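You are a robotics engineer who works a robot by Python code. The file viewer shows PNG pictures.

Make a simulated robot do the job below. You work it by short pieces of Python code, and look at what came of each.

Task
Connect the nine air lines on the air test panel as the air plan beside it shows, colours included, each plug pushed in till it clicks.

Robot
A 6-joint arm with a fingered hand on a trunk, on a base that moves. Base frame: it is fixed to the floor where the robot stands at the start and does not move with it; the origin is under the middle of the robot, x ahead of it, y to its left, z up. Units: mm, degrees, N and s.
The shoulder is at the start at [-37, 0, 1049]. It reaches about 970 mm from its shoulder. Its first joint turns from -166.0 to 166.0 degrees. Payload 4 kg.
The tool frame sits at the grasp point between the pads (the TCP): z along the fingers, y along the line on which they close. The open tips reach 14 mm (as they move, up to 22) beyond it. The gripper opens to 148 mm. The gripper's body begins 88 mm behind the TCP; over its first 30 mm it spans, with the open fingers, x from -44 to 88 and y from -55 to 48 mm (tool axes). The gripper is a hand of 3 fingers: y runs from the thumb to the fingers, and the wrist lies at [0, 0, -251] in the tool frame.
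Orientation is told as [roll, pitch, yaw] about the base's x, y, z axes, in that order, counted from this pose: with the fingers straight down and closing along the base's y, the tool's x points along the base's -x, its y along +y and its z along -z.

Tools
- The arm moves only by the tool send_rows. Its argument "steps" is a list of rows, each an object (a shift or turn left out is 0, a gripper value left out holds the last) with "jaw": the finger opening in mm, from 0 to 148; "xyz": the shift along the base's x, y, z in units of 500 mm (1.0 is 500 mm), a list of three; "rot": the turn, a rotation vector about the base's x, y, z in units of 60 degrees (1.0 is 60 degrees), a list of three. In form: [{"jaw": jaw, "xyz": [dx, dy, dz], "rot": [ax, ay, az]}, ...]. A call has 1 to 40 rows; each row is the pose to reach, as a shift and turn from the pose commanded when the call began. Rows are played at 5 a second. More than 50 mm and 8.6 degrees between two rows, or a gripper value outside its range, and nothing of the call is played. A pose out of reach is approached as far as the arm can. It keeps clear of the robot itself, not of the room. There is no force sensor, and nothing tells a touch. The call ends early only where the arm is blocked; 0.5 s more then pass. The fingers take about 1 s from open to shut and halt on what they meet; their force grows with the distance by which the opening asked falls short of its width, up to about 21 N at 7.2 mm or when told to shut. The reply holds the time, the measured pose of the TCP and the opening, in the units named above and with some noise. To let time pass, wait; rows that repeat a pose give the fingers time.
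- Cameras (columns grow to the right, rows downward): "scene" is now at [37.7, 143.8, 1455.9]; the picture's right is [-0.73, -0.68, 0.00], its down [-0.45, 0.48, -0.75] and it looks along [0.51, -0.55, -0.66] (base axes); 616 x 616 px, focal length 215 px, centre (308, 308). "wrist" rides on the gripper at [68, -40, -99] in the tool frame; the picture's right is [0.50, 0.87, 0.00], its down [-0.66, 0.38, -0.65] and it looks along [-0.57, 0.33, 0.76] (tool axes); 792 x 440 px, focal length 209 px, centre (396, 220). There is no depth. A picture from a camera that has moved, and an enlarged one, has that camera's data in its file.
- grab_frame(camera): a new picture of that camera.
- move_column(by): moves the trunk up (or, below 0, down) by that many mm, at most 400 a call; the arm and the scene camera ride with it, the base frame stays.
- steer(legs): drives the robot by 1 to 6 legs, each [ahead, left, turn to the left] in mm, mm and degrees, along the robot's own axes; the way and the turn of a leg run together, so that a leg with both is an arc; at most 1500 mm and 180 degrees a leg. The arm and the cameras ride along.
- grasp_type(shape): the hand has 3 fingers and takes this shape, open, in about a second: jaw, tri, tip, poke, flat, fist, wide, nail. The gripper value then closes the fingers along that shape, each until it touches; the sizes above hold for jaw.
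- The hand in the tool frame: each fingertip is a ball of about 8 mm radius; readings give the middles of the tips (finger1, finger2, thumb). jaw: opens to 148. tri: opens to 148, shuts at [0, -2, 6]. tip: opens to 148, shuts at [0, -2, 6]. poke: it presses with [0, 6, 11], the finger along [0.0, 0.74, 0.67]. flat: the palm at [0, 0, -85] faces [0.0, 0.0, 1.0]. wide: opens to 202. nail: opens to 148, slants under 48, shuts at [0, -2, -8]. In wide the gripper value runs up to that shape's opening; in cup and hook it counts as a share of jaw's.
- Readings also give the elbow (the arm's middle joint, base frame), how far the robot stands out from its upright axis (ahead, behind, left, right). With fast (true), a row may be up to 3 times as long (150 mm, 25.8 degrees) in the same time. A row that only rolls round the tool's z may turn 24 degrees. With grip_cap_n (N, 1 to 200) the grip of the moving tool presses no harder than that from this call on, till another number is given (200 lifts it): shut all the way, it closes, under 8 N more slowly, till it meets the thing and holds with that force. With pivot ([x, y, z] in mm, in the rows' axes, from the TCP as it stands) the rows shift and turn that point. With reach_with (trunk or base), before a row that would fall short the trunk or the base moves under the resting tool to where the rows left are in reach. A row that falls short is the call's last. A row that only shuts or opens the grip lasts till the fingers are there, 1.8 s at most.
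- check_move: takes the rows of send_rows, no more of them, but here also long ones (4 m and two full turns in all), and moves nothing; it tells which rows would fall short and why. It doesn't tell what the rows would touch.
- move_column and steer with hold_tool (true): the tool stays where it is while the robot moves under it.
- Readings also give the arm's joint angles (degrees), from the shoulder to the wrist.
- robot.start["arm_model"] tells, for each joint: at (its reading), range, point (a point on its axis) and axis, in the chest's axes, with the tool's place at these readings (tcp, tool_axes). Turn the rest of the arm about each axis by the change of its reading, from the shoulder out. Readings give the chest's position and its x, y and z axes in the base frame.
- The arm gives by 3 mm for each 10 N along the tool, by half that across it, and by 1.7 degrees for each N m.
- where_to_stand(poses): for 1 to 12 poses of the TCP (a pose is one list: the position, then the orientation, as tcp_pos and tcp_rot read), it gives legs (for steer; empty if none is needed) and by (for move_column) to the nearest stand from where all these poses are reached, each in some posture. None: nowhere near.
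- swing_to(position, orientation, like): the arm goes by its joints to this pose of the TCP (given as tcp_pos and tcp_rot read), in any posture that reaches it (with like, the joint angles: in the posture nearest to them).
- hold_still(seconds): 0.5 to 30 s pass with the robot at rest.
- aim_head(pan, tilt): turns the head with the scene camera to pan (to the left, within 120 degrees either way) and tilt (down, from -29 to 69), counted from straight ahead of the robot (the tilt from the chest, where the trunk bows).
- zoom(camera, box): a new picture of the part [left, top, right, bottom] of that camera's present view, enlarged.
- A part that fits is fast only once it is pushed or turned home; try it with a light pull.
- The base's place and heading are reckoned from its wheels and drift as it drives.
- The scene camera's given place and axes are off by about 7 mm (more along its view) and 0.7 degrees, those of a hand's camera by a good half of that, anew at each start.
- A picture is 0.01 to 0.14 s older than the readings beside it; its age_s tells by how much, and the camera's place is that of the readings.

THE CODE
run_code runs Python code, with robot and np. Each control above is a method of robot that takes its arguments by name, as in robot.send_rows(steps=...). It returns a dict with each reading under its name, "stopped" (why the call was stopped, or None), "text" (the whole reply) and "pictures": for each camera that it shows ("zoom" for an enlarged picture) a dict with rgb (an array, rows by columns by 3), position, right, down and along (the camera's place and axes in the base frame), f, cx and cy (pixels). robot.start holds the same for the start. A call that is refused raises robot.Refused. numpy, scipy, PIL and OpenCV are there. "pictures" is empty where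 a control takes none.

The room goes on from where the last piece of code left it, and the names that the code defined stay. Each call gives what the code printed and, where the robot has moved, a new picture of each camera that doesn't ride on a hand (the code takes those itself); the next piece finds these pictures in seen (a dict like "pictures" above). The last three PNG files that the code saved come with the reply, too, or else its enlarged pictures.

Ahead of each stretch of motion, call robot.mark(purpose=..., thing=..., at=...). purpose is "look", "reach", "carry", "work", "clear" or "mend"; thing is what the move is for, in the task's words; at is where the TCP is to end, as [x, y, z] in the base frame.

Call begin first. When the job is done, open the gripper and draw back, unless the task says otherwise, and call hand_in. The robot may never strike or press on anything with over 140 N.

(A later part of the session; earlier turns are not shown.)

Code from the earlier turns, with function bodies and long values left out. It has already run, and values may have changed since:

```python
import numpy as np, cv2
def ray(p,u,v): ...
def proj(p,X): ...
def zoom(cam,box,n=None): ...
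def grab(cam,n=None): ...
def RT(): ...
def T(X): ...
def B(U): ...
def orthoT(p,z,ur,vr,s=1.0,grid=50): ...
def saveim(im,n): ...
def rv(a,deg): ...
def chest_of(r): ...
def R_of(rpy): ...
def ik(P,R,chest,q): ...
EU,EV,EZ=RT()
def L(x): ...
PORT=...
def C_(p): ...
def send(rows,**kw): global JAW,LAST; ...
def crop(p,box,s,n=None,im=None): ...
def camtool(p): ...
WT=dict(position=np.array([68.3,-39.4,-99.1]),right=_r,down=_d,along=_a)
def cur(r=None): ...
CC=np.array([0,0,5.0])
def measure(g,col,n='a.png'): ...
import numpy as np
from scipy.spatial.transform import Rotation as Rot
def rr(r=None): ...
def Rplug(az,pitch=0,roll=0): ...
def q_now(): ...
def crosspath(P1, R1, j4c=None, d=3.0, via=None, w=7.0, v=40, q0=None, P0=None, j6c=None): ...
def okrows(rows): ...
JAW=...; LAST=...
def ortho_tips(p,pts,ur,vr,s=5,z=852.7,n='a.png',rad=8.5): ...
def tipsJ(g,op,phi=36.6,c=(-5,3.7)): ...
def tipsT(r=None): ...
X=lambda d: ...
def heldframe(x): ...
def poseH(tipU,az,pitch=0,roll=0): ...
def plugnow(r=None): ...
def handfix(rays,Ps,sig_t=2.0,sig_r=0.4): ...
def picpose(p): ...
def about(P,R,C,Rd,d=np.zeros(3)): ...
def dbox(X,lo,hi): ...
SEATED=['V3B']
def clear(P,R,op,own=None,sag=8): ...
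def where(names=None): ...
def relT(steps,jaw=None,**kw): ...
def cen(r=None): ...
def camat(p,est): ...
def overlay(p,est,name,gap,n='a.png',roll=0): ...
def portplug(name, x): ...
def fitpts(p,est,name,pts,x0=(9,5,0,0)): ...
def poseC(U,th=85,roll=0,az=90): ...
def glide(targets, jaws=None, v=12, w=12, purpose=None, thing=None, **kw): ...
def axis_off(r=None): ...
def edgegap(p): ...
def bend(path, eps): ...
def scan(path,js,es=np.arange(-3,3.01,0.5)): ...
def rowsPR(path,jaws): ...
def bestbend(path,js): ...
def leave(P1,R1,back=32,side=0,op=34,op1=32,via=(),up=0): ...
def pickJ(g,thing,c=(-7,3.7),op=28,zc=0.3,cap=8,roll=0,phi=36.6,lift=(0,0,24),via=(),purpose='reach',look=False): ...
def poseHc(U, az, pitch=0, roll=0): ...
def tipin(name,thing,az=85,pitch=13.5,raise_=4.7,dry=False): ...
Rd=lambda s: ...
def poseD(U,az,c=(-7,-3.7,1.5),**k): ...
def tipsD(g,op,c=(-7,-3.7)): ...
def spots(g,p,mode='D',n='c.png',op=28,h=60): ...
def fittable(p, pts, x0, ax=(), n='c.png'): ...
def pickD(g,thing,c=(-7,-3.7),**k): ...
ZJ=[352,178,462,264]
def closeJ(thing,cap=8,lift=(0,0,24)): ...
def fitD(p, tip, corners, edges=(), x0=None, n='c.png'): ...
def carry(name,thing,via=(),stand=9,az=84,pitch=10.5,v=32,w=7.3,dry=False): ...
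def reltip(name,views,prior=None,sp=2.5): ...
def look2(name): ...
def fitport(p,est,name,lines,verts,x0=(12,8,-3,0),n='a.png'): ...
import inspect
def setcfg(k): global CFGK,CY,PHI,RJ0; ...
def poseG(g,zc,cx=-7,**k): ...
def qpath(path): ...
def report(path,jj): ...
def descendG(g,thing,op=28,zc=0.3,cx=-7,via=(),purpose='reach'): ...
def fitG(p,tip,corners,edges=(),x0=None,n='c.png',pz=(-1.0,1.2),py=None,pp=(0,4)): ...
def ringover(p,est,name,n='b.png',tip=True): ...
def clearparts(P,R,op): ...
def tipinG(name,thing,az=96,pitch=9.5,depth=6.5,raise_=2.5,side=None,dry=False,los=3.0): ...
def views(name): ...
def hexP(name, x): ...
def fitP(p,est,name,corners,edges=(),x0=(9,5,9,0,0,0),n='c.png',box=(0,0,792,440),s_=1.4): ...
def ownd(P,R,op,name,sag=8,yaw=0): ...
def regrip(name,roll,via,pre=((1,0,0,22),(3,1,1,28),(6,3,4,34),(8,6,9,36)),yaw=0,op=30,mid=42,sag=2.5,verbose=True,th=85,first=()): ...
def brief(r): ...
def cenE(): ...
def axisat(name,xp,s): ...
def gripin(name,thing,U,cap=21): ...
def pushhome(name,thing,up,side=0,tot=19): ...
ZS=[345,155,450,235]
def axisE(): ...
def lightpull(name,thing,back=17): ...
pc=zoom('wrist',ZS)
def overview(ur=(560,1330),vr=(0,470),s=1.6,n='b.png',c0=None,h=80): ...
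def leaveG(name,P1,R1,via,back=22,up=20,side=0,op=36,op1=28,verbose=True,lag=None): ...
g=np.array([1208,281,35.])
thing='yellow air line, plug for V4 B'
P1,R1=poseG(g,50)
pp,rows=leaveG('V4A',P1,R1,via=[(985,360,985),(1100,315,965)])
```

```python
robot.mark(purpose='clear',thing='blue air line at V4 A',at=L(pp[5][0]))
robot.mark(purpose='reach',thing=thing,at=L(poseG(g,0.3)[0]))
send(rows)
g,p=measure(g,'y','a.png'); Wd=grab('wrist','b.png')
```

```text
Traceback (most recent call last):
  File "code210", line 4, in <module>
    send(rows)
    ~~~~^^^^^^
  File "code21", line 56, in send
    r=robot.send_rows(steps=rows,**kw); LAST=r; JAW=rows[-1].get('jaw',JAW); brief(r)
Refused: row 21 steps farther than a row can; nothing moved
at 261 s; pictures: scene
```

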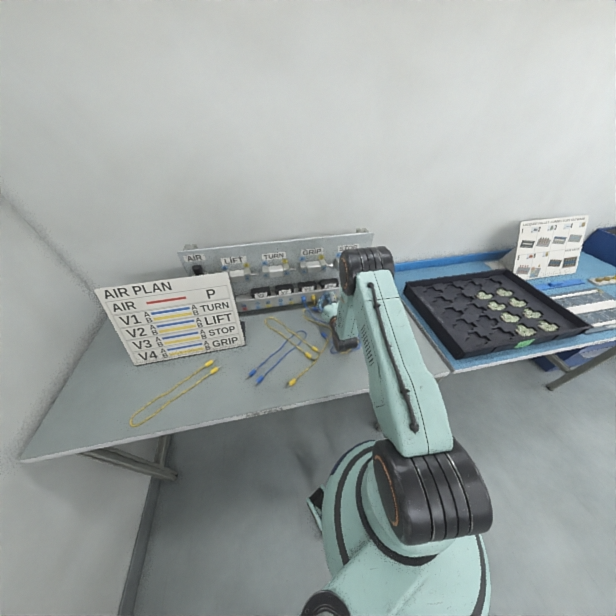

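```python
def steps_ok(rows):
    x=np.array([[0,0,0]]+[r_.get('xyz',[0,0,0]) for r_ in rows])*500; R_=Rot.from_rotvec(np.array([[0,0,0]]+[r_.get('rot',[0,0,0]) for r_ in rows])*np.pi/3)
    return np.linalg.norm(np.diff(x,axis=0),axis=1).max()<49.5 and np.degrees((R_[1:]*R_[:-1].inv()).magnitude()).max()<8.55
def letgo(name,thing,back=20,up=20,side=0,op=38,fwd=3.5):
    robot.mark(purpose='clear',thing=thing,at=L(cur()[0]-EV*back+EZ*up+EU*side))
    relT([(0,fwd,0),(side*0.1,fwd-1,up*0.12),(side*0.55,fwd-0.5*back,up*0.55),(side,fwd-back,up)],[op*0.72,op-2,op,op])
def swingG(P1,R1,via,op1=28,name=None,w=7.7):
    for d in (2.8,2):
        path=crosspath(P1,R1,None,d,via=[B(x) for x in via],w=w)
        js=list(np.linspace(JAW,op1,len(path))); path=bestbend(path,js)
        if path: break
    else: raise RuntimeError('no crossing')
    cl=[clear(x[0],x[1],j) for x,j in zip(path,js)]; rows=rowsPR(path,js)
    print('rows',len(path),steps_ok(rows),'q1',path[-1][2].round(0),{k:float(min(c[k] for c in cl)) for k in ('panel','cam','seated','table')},'cam z',min(T(x[0]+x[1]@WT['position'])[2] for x in path).round(0))
    if name: print('own',min(min(a.min() for a in ownd(x[0],x[1],j,name,sag=0)) for x,j in zip(path,js)))
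    return path,rows
letgo('V4A','blue air line at V4 A')
pp,rows=swingG(P1,R1,[(985,360,985),(1100,315,965)],name='V4A')
robot.mark(purpose='reach',thing=thing,at=L(poseG(g,0.3)[0]))
send(rows)
g,p=measure(g,'y','a.png'); Wd=grab('wrist','b.png')
```

```text
stop None t 262.5 cen [959.8 384.9 943.2] op 40.1 q [26, 56, 0, 117, -6, -83, -162]
....++++.....
rows 28 True q1 [49. 49. 77.  5. 50.  0.] {'panel': 32.8, 'cam': 129.8, 'seated': 11.4, 'table': 49.2} cam z 979.0
own 5.0
stop None t 268.9 cen [1204.   274.2  908.9] op 28.4 q [49, 49, 0, 77, 5, 51, 0]
plug [1200.7  281.2   31.4  857.5] 0.11
at 269 s; pictures: scene, a.png, b.png
```

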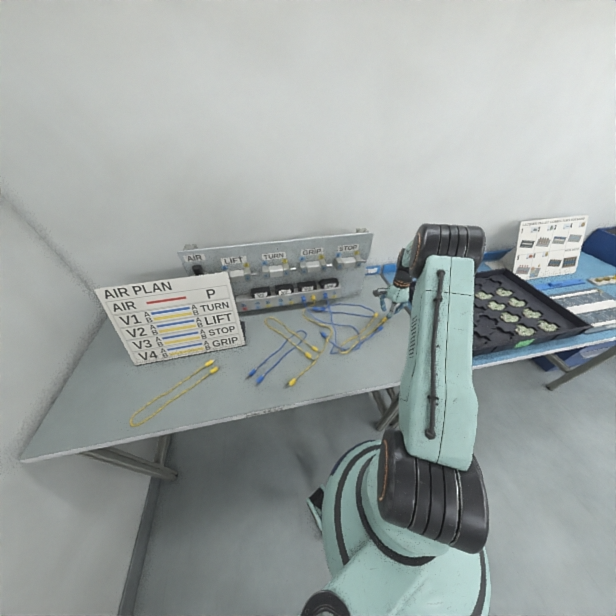

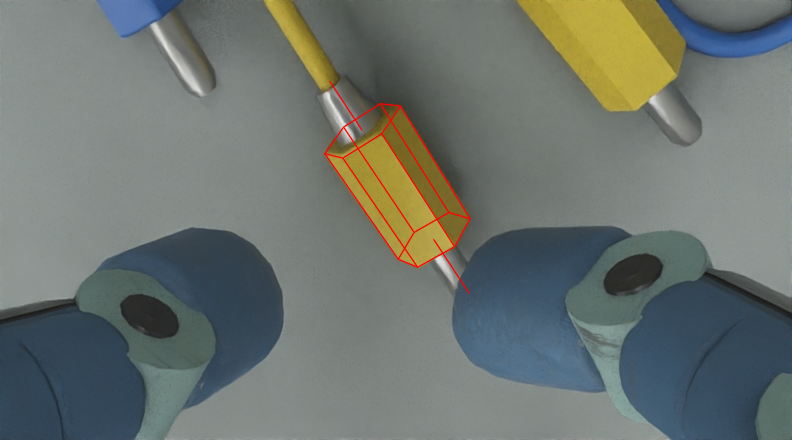

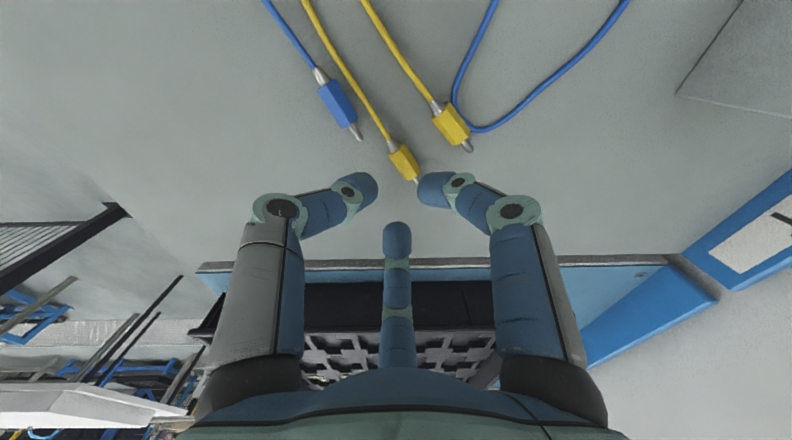

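```python
def tipsG(g,op,cx=-7,phi=None,cy=None): return tipsJ(g,op,PHI if phi is None else phi,(cx,CY if cy is None else cy))
def spotsG(g,p,op=28,n='c.png',h=55,alt=True):
    pts=[(t,(255,0,0)) for t in tipsG(g,op)]+[(t,(255,255,255)) for t in tipsG(g,14)]
    if alt: pts+=[(t,(0,255,0)) for t in tipsJ(g,op,*((156.6,(-7,3.7)) if CFGK=='D' else (83.4,(-7,-3.7))))]
    ortho_tips(p,pts,(g[0]-h*1.3,g[0]+h*1.3),(g[1]-h,g[1]+h),6,z=856,n=n)
pz=zoom('wrist',[286,70,506,200]); spotsG(g,pz)
```

```text
at 269 s; pictures: c.png
```

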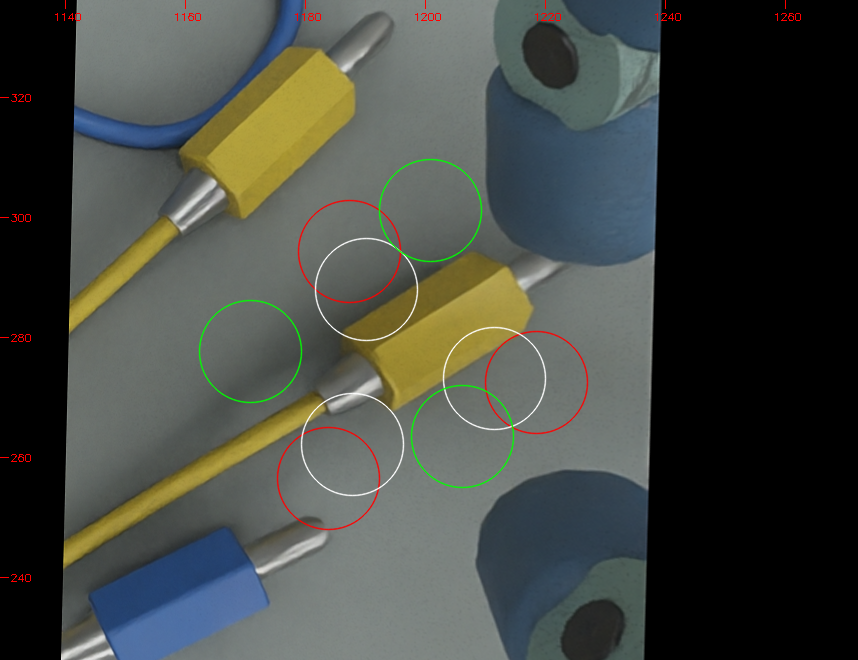

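```python
def closeG(thing,cap=4,press=1.7,lift=27):
    r=send([dict(jaw=5),dict(jaw=5,xyz=X(-EZ*press*0.5)),dict(jaw=5,xyz=X(-EZ*press))],grip_cap_n=cap); print(rr(),tipsT()[:,2].round(1))
    p1=zoom('wrist',ZJ)
    robot.mark(purpose='carry',thing=thing,at=L(cur()[0]+EZ*lift))
    r=send([dict(jaw=5,xyz=X(EZ*(lift+press)*s)) for s in (0.08,0.22,0.5,0.8,1)]); print(rr(),tipsT()[:,2].round(1))
    p2=zoom('wrist',ZJ); bx=GB_(); crop(p1,bx,3,'b.png'); crop(p2,bx,3,'a.png'); return p1,p2
def GB_(): return (140,0,460,310) if CFGK=='B' else (230,0,550,310)
descendG(g,thing,op=26.5,cx=-6.5)
p1,p2=closeG(thing)
```

```text
5 rows {'panel': 124.9, 'cam': 134.2, 'seated': 99.0, 'table': -0.5} q [48. 50. 77.  5. 46.  2.] [48. 54. 78.  5. 50.  4.] end [48. 54. 77.  5. 46.  4.]
stop None t 270.1 cen [1196.5  273.8  860.6] op 26.6 q [48, 54, 0, 78, 5, 46, 5]
('r', array([20.7, 20.5, 20.8]), 'z', array([6. , 5.8, 5.5]), 'op', 26.6) [859.6 859.8 860.1]
stop None t 271.2 cen [1195.5  274.6  859.5] op 15.5 q [48, 54, 0, 78, 5, 45, 4]
('r', array([16.5, 15.5, 15.9]), 'z', array([6.5, 4.8, 6.7]), 'op', 15.5) [858.  859.7 857.7]
stop None t 272.6 cen [1194.2  273.9  885.7] op 13.8 q [48, 51, 0, 78, 5, 48, 5]
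('r', array([14.9, 12.4, 12.7]), 'z', array([5.9, 4.6, 4.8]), 'op', 13.8) [884.8 886.1 885.9]
at 273 s; pictures: scene, b.png, a.png
```

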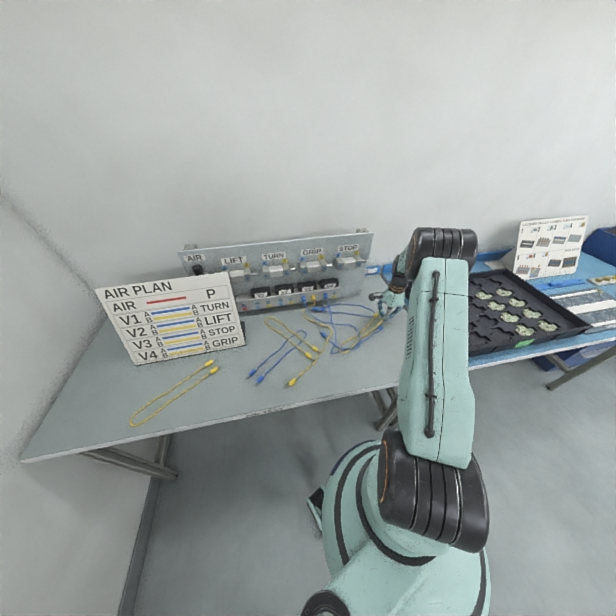

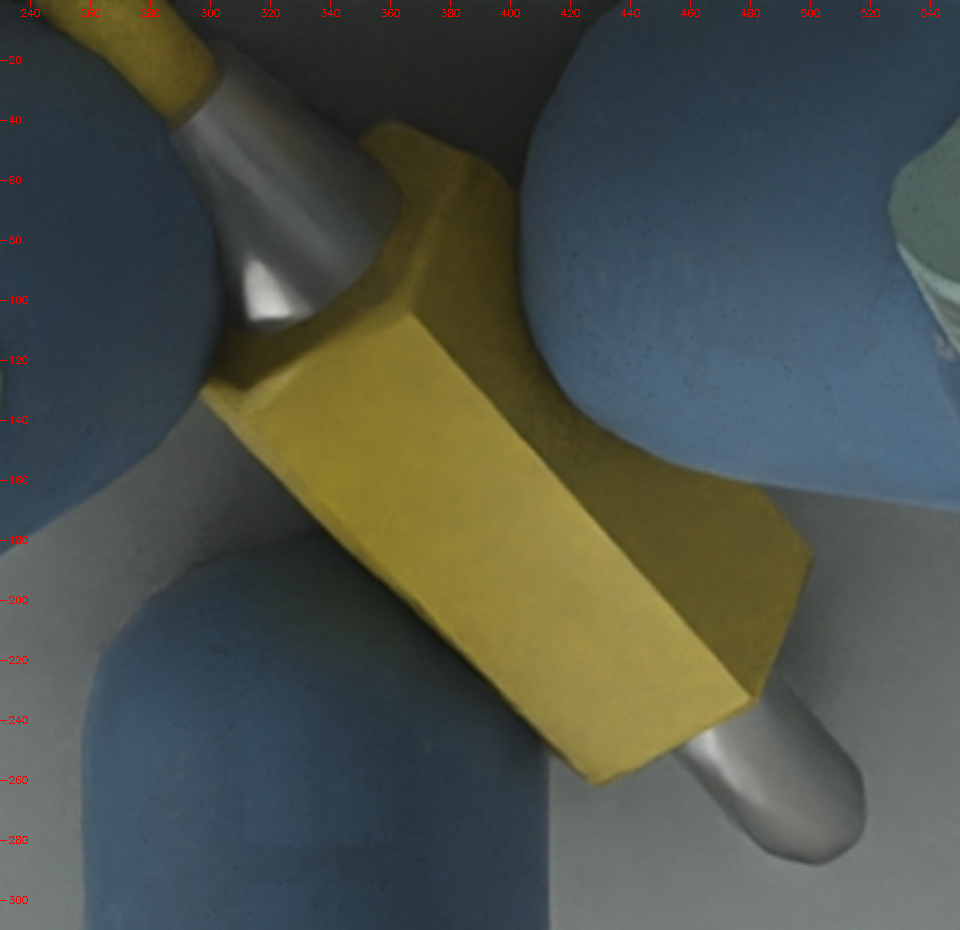

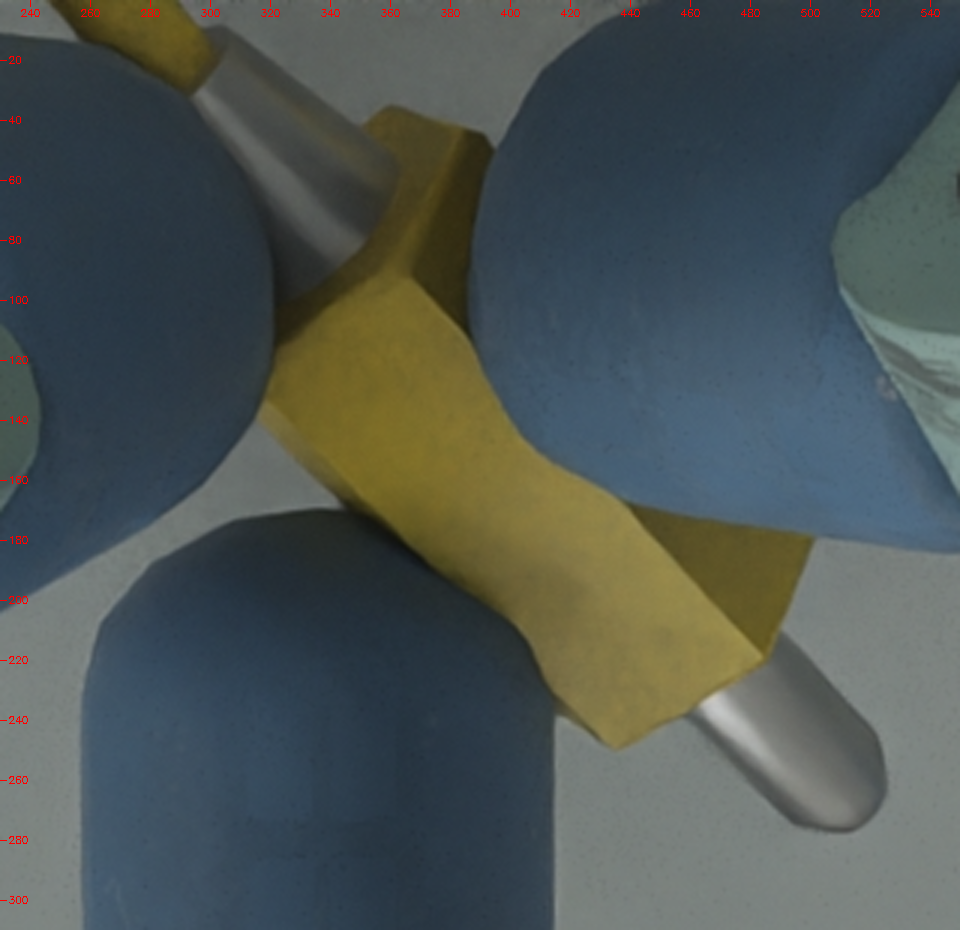

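```python
src=inspect.getsource(fitG).replace("crop(p,(140,0,460,310),3,n,im=im)","crop(p,GB_(),3,n,im=im)"); exec(src)
x2=fitG(p2,(507,259),[(435,250),(485,220),(361,35),(390,43),(366,91),(317,132)],n='c.png',pz=(-3,2))
HT,HR=heldframe(x2); print(plugnow()); pt=PORT['V4B']
for az in (81,84,87,90):
    print(az,[clearparts(*poseH(pt+[0,6.5,2],az,pitch),8.2) for pitch in (5,8,11)])
def carryG(name,thing,via=(),stand=8,az=84,pitch=10,v=40,w=7.3,dry=False,dz=1.5):
    pt=PORT[name]+[0,0,dz]; fa=RT()@Rplug(az,pitch)[:,0]
    T_=list(via)+[poseH(pt-(stand+16)*fa,az,pitch),poseH(pt-stand*fa,az,pitch)]
    path,jj=glide(T_,v=v,w=w,dry=True); report(path,8); rows=rowsPR(path,JAW)
    print('tip v max',max(T(x[0]+x[1]@HT)[1] for x in path).round(0))
    if dry or not okrows(rows): print(robot.check_move(steps=rows)['text'][:300]); return
    robot.mark(purpose='carry',thing=thing,at=L(T_[-1][0])); send(rows); print(rr())
    near=sorted([k for k in PORT if k not in SEATED],key=lambda k:np.linalg.norm(PORT[k]-PORT[name]))[:4]
    est=where(near); p=zoom('wrist',ZJ); crop(p,GB_(),3,'a.png'); headview(name); print(plugnow()); return p
def headview(name,n='b.png'):
    S=grab('scene'); c=proj(C_(S),B(PORT[name])); ph=zoom('scene',[c[0]-18,c[1]-16,c[0]+18,c[1]+20])
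    im=ph['rgb'].copy(); q=C_(ph); P,R=cur()
    for Xp,col in ((B(PORT[name]),(255,255,0)),(P+R@HT,(255,0,0))):
        px=proj(q,Xp); cv2.circle(im,(int(round(px[0])),int(round(px[1]))),1,col,-1)
    crop(ph,(170,170,446,446),3,n,im=im); return ph
via=[poseHc([1150,338,915],55,3),poseHc([1070,360,925],78,7)]
carryG('V4B',thing,via,az=85,pitch=9,dry=True)
```

```text
in hand [ 7.4  3.4 -4.6  2.2  0.9 -2.9] tip [35.4  4.5 -4.2] cost 7.4
(array([1222.1,  296.1,  880.7]), np.float64(33.5), np.float64(0.8))
81 [(np.float64(4.3), np.float64(0.8), np.float64(5.2)), (np.float64(5.2), np.float64(1.9), np.float64(6.5)), (np.float64(6.1), np.float64(3.1), np.float64(8.0))]
84 [(np.float64(3.3), np.float64(-0.2), np.float64(4.9)), (np.float64(4.3), np.float64(0.8), np.float64(6.1)), (np.float64(5.2), np.float64(2.0), np.float64(7.6))]
87 [(np.float64(2.4), np.float64(-1.2), np.float64(4.7)), (np.float64(3.3), np.float64(-0.3), np.float64(5.8)), (np.float64(4.2), np.float64(0.8), np.float64(7.3))]
90 [(np.float64(1.3), np.float64(-2.1), np.float64(4.6)), (np.float64(2.3), np.float64(-1.3), np.float64(5.5)), (np.float64(3.2), np.float64(-0.3), np.float64(6.9))]
10 rows {'panel': 13.8, 'cam': 102.4, 'seated': 11.9, 'table': 34.6} q [ 28.  45.  71.   4.  42. -28.] [46. 51. 81.  5. 52.  2.] end [ 28.  47.  76.   4.  44. -27.]
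tip v max 414.0
every row is in reach
fingertips at the last pose, as now bent (base frame): [[488.0, -732.0, 925.0], [484.0, -755.0, 927.0], [467.0, -743.0, 924.0]]
at 273 s; pictures: scene, c.png
```

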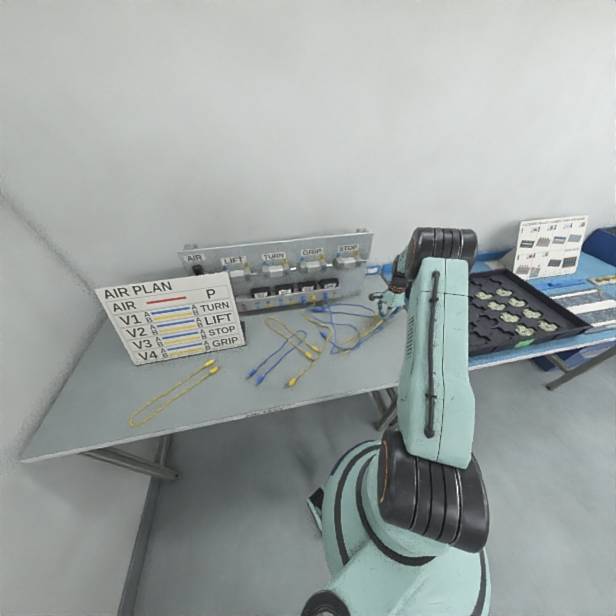

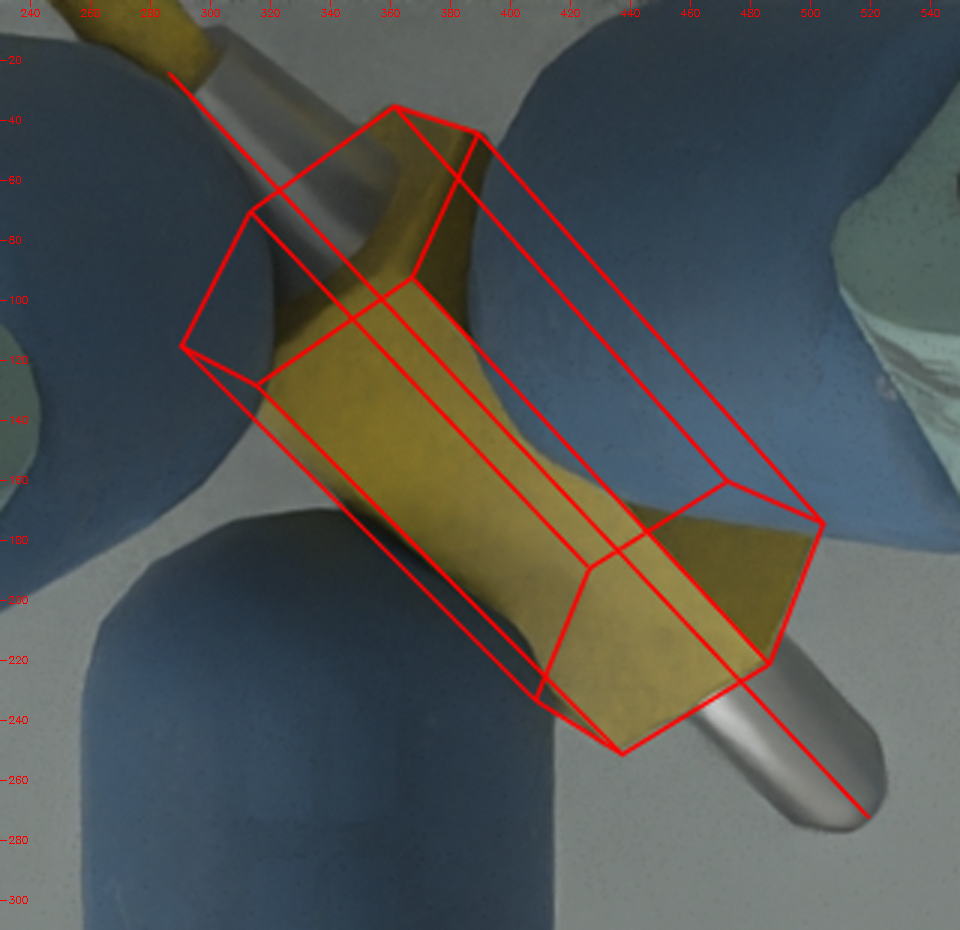

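```python
p3=carryG('V4B',thing,via,az=87,pitch=9)
```

```text
10 rows {'panel': 12.9, 'cam': 104.2, 'seated': 13.3, 'table': 34.6} q [ 29.  45.  71.   4.  42. -30.] [46. 51. 81.  5. 52.  2.] end [ 29.  47.  76.   5.  44. -29.]
tip v max 414.0
stop None t 275.1 cen [1007.2  378.4  926.6] op 14.4 q [29, 47, 0, 76, 5, 44, -30]
('r', array([13.5, 12.4, 12.7]), 'z', array([5.5, 4.6, 4.8]), 'op', 14.4)
V4B [-1.7 -0.   2.2] 0.86 0.57
fix (table axes) [ 1.  -1.1 -0.9] [ 0.  0. -0.] cost 0.4
(array([1006.9,  413.7,  925.9]), np.float64(87.1), np.float64(9.2))
at 275 s; pictures: scene, a.png, b.png
```

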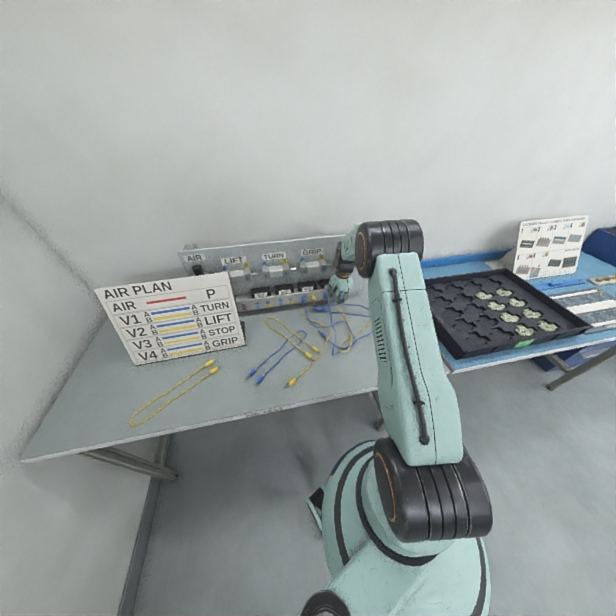

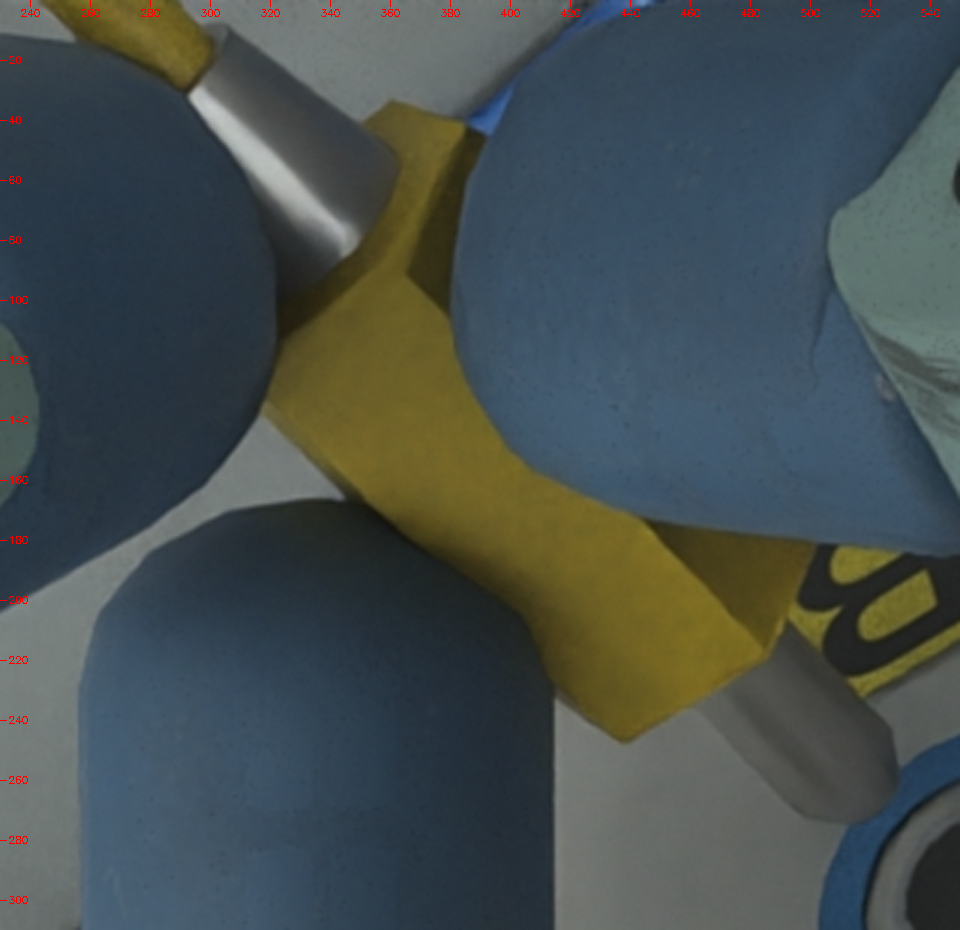

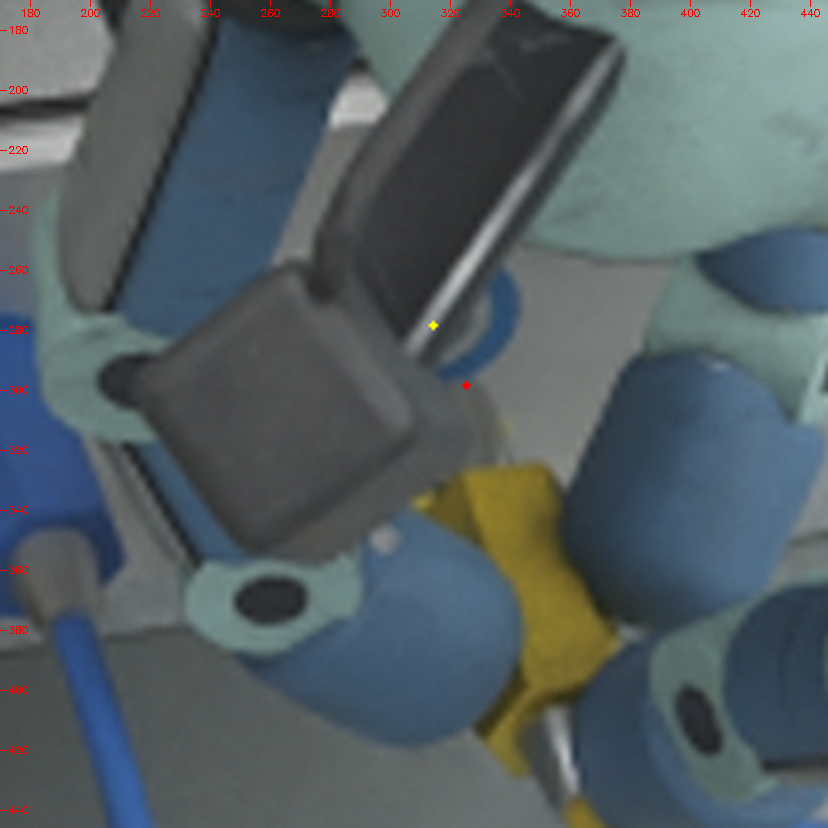

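```python
x3=fitG(p3,(510,255),[(438,248),(486,217),(361,33),(366,91),(316,132)],n='c.png',pz=(-4,1.5))
HT,HR=heldframe(x3); print(plugnow())
def views(name):
    bx=[335,180,445,255] if CFGK=='B' else [350,180,460,255]
    pw=zoom('wrist',bx); crop(pw,(200,0,520,320) if CFGK=='B' else (272,0,592,320),3,'a.png'); headview(name); return pw
tipinG('V4B',thing,az=87,pitch=9,depth=7.5,raise_=2)
pw=views('V4B')
```

```text
in hand [ 7.4  3.6 -4.8  3.1  0.3 -2.2] tip [35.4  5.1 -4.6] cost 6.1
(array([1006.3,  413.8,  925.5]), np.float64(88.1), np.float64(8.6))
sight [ 0.3  0.7 -0.6] (np.float64(3.2), np.float64(0.2), np.float64(7.6)) from [-0.  -8.2 -0.6]
stop None t 277.1 cen [1008.7  393.1  928.6] op 14.0 q [29, 49, 0, 72, 4, 46, -28]
('r', array([14. , 11.3, 13.7]), 'z', array([4.6, 4.1, 4.5]), 'op', 14.0) (array([1007.3,  429.2,  928.5]), np.float64(87.2), np.float64(8.9))
at 277 s; pictures: scene, c.png, a.png, b.png
```

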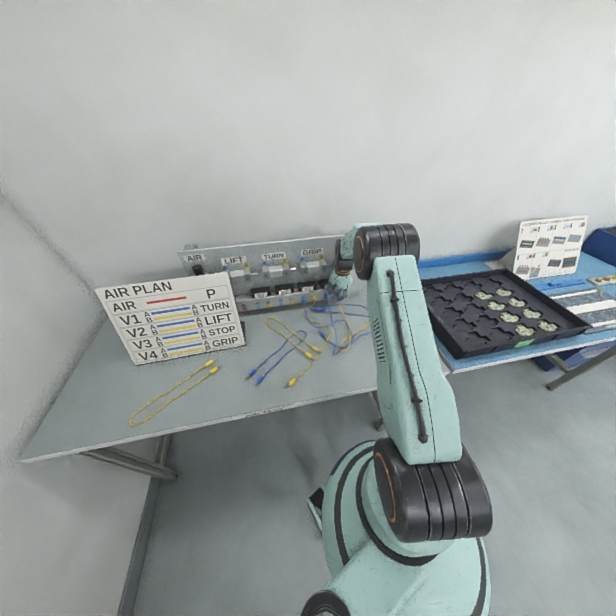

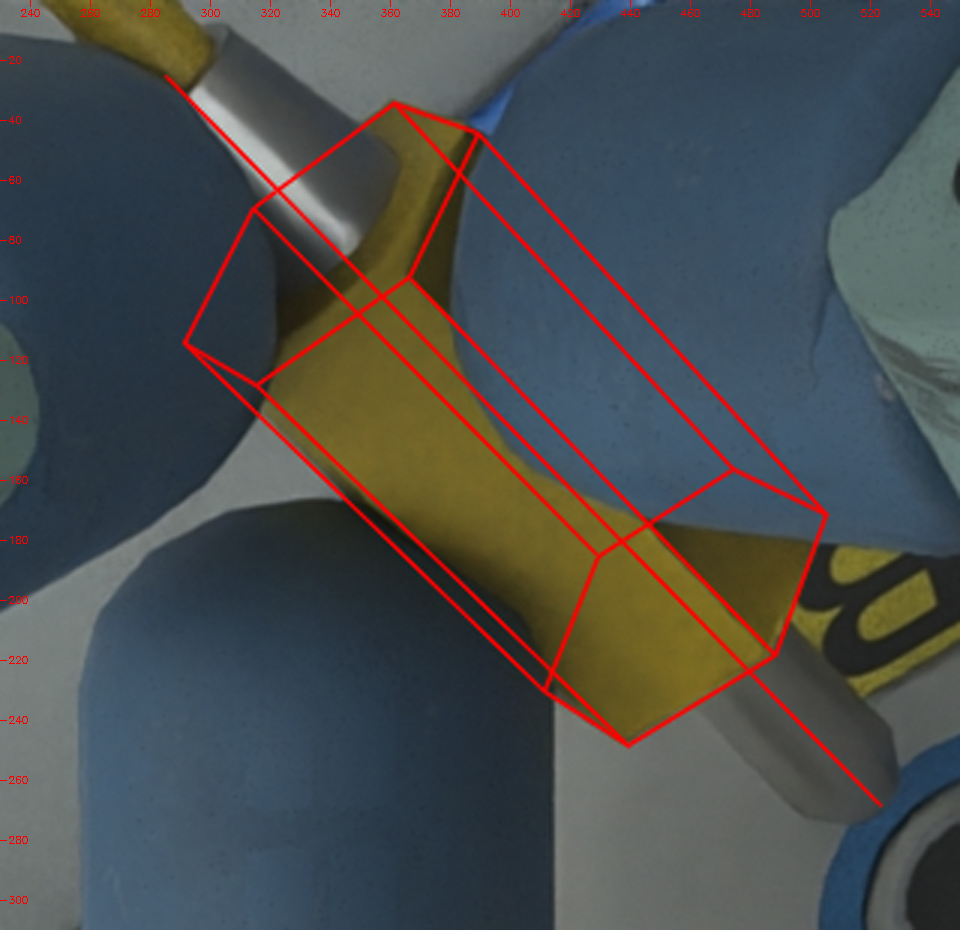

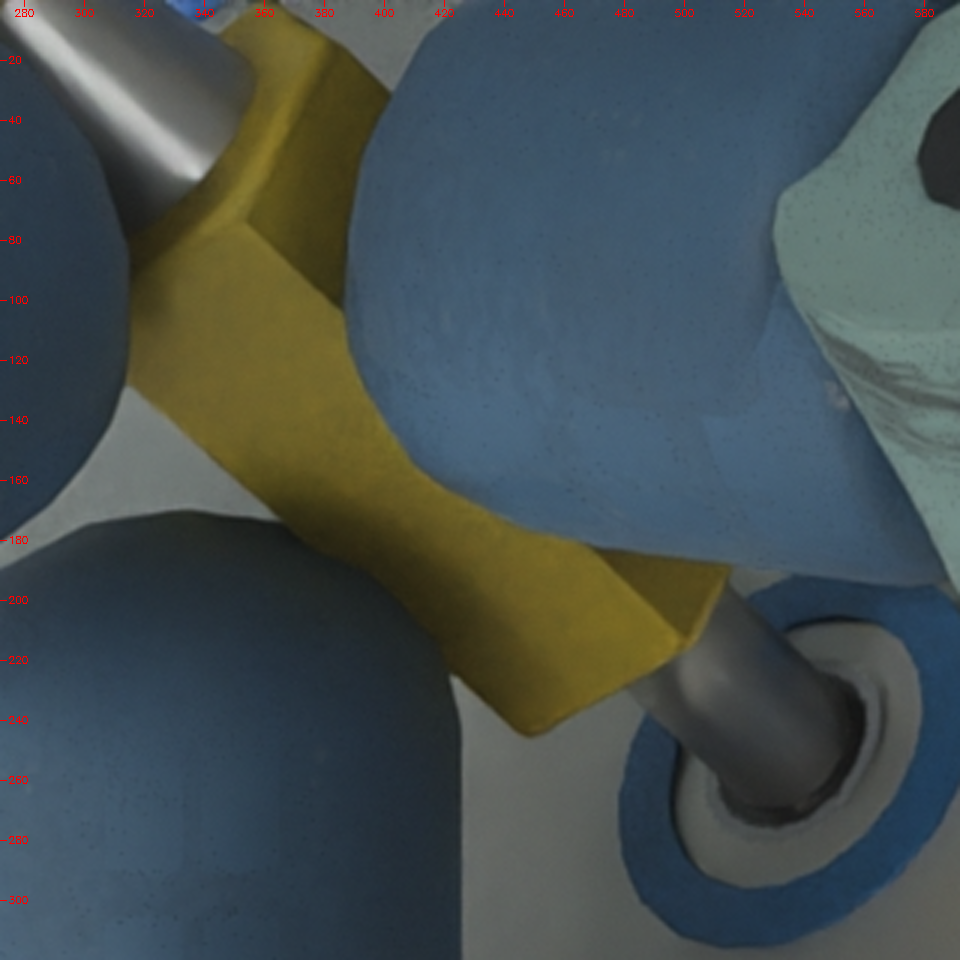

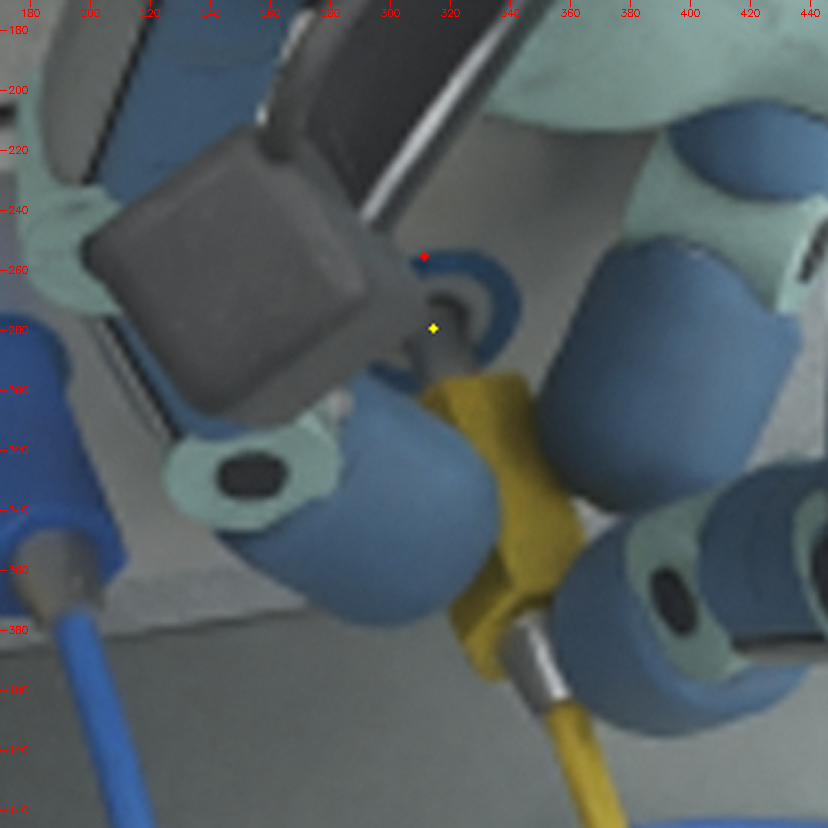

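```python
est=where(['V4B'])
xp=fitP(pw,est,'V4B',[(448,246),(500,215),(363,1),(382,13),(353,72)],edges=[(314,128),(360,167)],x0=(10,-3,8,0,0,0),box=(272,0,592,320),s_=3); print(plugnow(), tipsT()-pt)
```

```text
V4B [-2.4  0.   2.6] 0.55 0.31
fix (table axes) [ 1.5 -1.4 -0.8] [-0.  0. -0.] cost 0.6
gap,yaw,pitch,roll,du,dz [11.6 -0.  10.2  4.6  0.1 -0.2] depth 3.9 cost 5.8 sd [0.4 0.5 1. ]
(array([1009. ,  428.3,  927.6]), np.float64(87.1), np.float64(8.9)) [[-11.5 -27.5   2.9]
 [ 11.3 -22.2   4.5]
 [  7.4 -41.6   1.1]]
at 277 s; pictures: c.png
```

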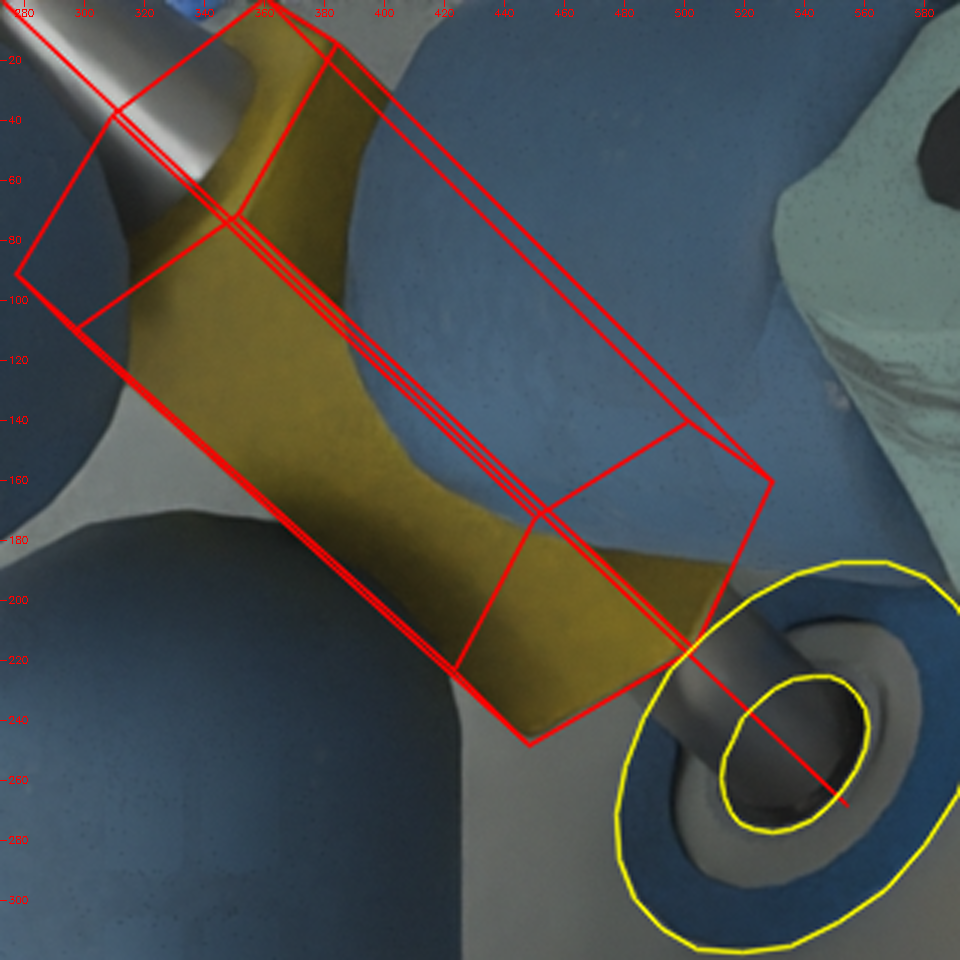

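```python
P,R=cur(); Cb=B(cen())
path=[about(P,R,Cb,rv(EU,a),EV*b+EZ*c) for a,b,c in ((0.1,0.2,1.3),(0.3,0.8,2.4),(0.7,1.9,2.8),(1,3,3))]
robot.mark(purpose='work',thing=thing,at=L(path[-1][0]))
send(rowsPR(path,JAW),grip_cap_n=5); print(rr(),plugnow(),tipsT()-pt)
pw=views('V4B')
```

```text
stop None t 278.4 cen [1009.6  394.6  931.9] op 13.4 q [29, 49, 0, 72, 5, 45, -28]
('r', array([14.6,  9.7, 12.9]), 'z', array([6. , 3.1, 5.4]), 'op', 13.4) (array([1008.4,  430.7,  932.3]), np.float64(86.9), np.float64(9.7)) [[-11.2 -25.    5.1]
 [ 11.1 -22.1   8.6]
 [  7.  -39.6   3.4]]
at 278 s; pictures: scene, a.png, b.png
```

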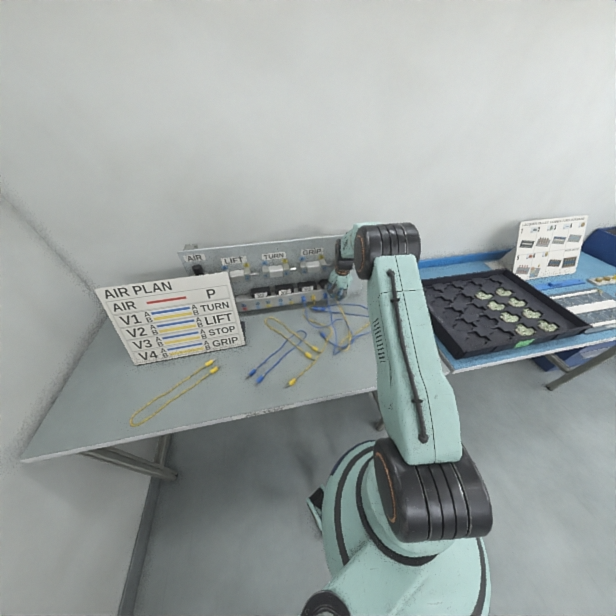

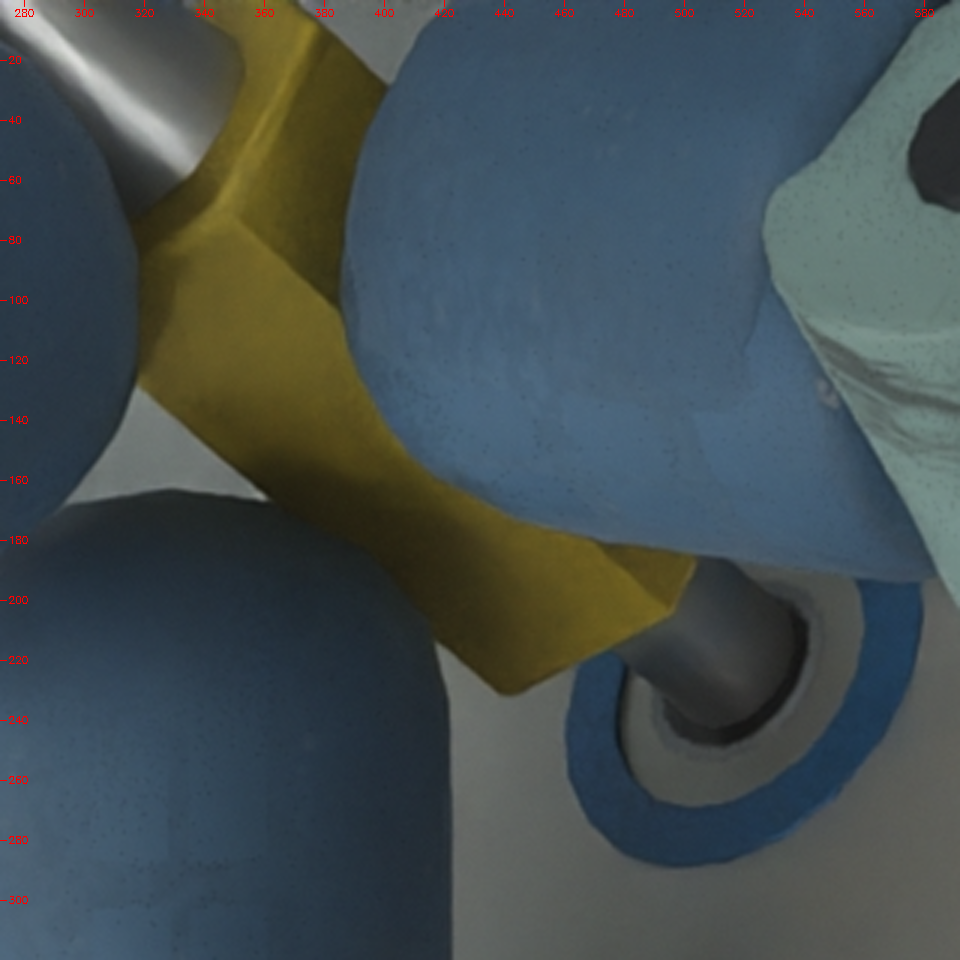

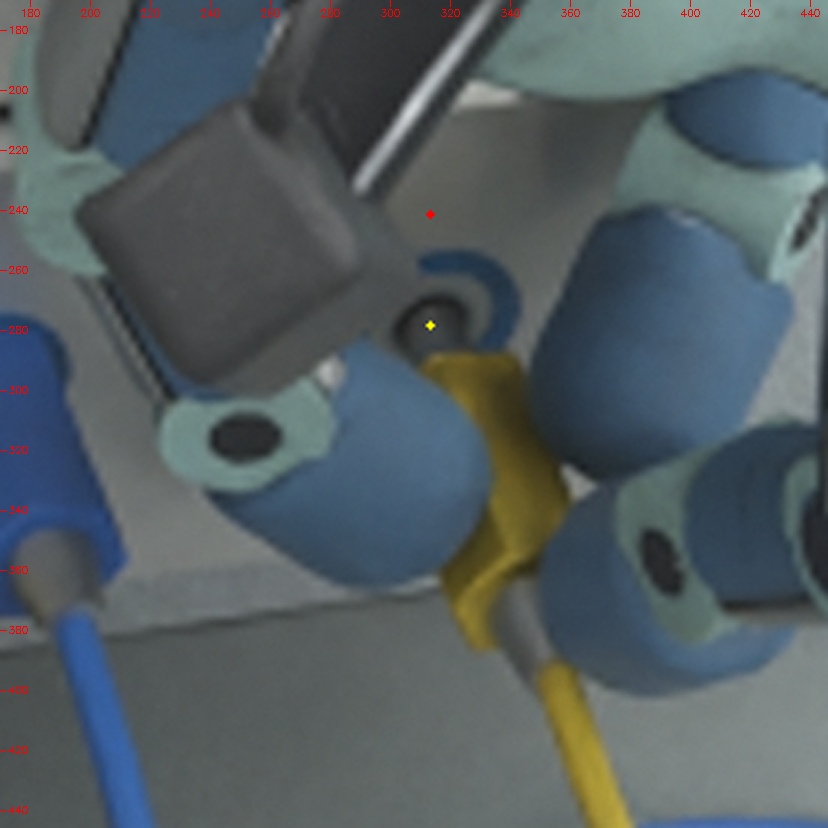

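```python
est=where(['V4B'])
xp=fitP(pw,est,'V4B',[(442,232),(496,203),(378,6),(348,71)],edges=[(318,128),(360,165)],x0=(10,0,5,5,0,0),box=(272,0,592,320),s_=3); print(plugnow())
```

```text
V4B [-1.6 -0.   2.2] 0.37 0.31
fix (table axes) [0. 0. 0.] [0. 0. 0.] cost 0.0
gap,yaw,pitch,roll,du,dz [ 9.4 -0.8  5.3  4.5  0.1  0.2] depth 6.1 cost 3.0 sd [0.5 0.5 1. ]
(array([1008.4,  430.7,  932.3]), np.float64(86.9), np.float64(9.7))
at 278 s; pictures: c.png
```

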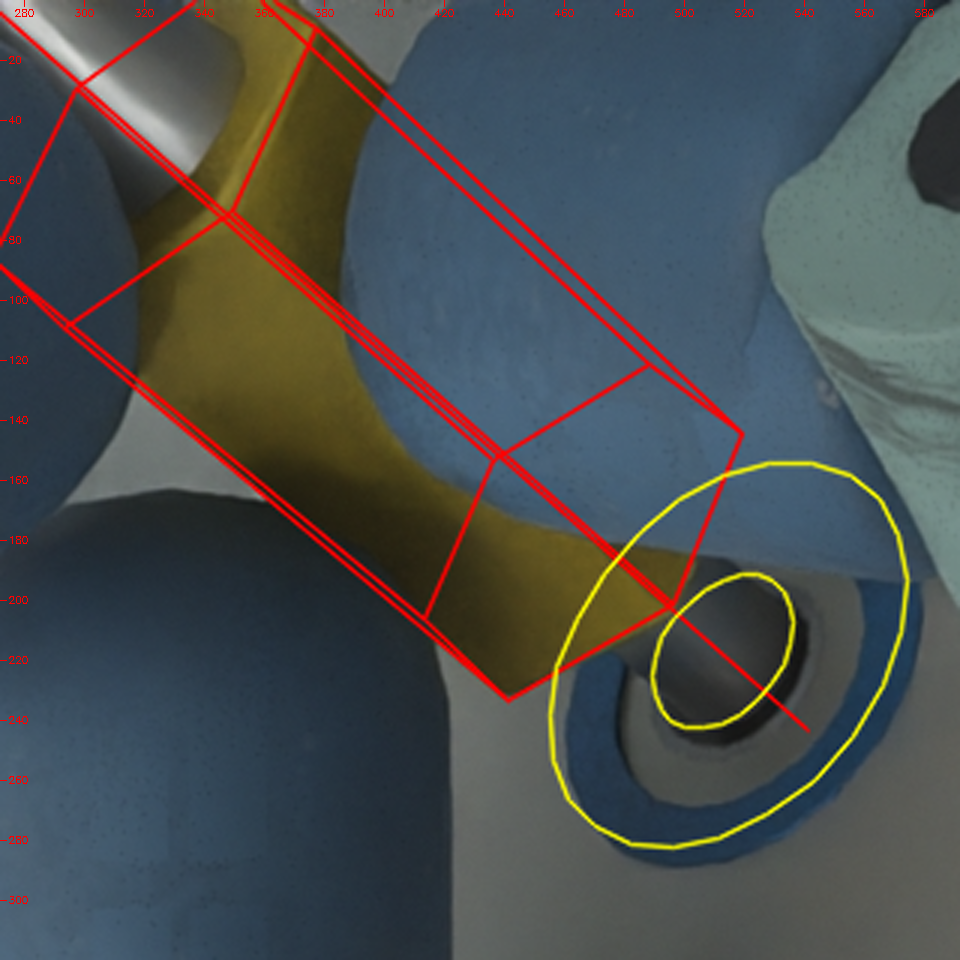

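```python
def estpx(p,name,px):
    est=handfix([(name,*ray(camtool(p),*px),p)],[picpose(p),(np.array(LAST['tcp_pos'],float),R_of(LAST['tcp_rot']))]); LAST['est']=est; return est
est=estpx(pw,'V4B',(517.5,223))
xp=fitP(pw,est,'V4B',[(442,232),(496,203),(378,6),(348,71)],edges=[(318,128),(360,165)],x0=(10,0,5,5,0,0),box=(272,0,592,320),s_=3); print(plugnow())
```

```text
fix (table axes) [ 0.5 -0.9 -0.7] [ 0.  0. -0.] cost 0.2
gap,yaw,pitch,roll,du,dz [10.3 -0.9  5.6  5.8 -0.1 -0. ] depth 5.2 cost 1.9 sd [0.5 0.5 1. ]
(array([1008.5,  430.2,  931.5]), np.float64(86.9), np.float64(9.7))
at 278 s; pictures: c.png
```

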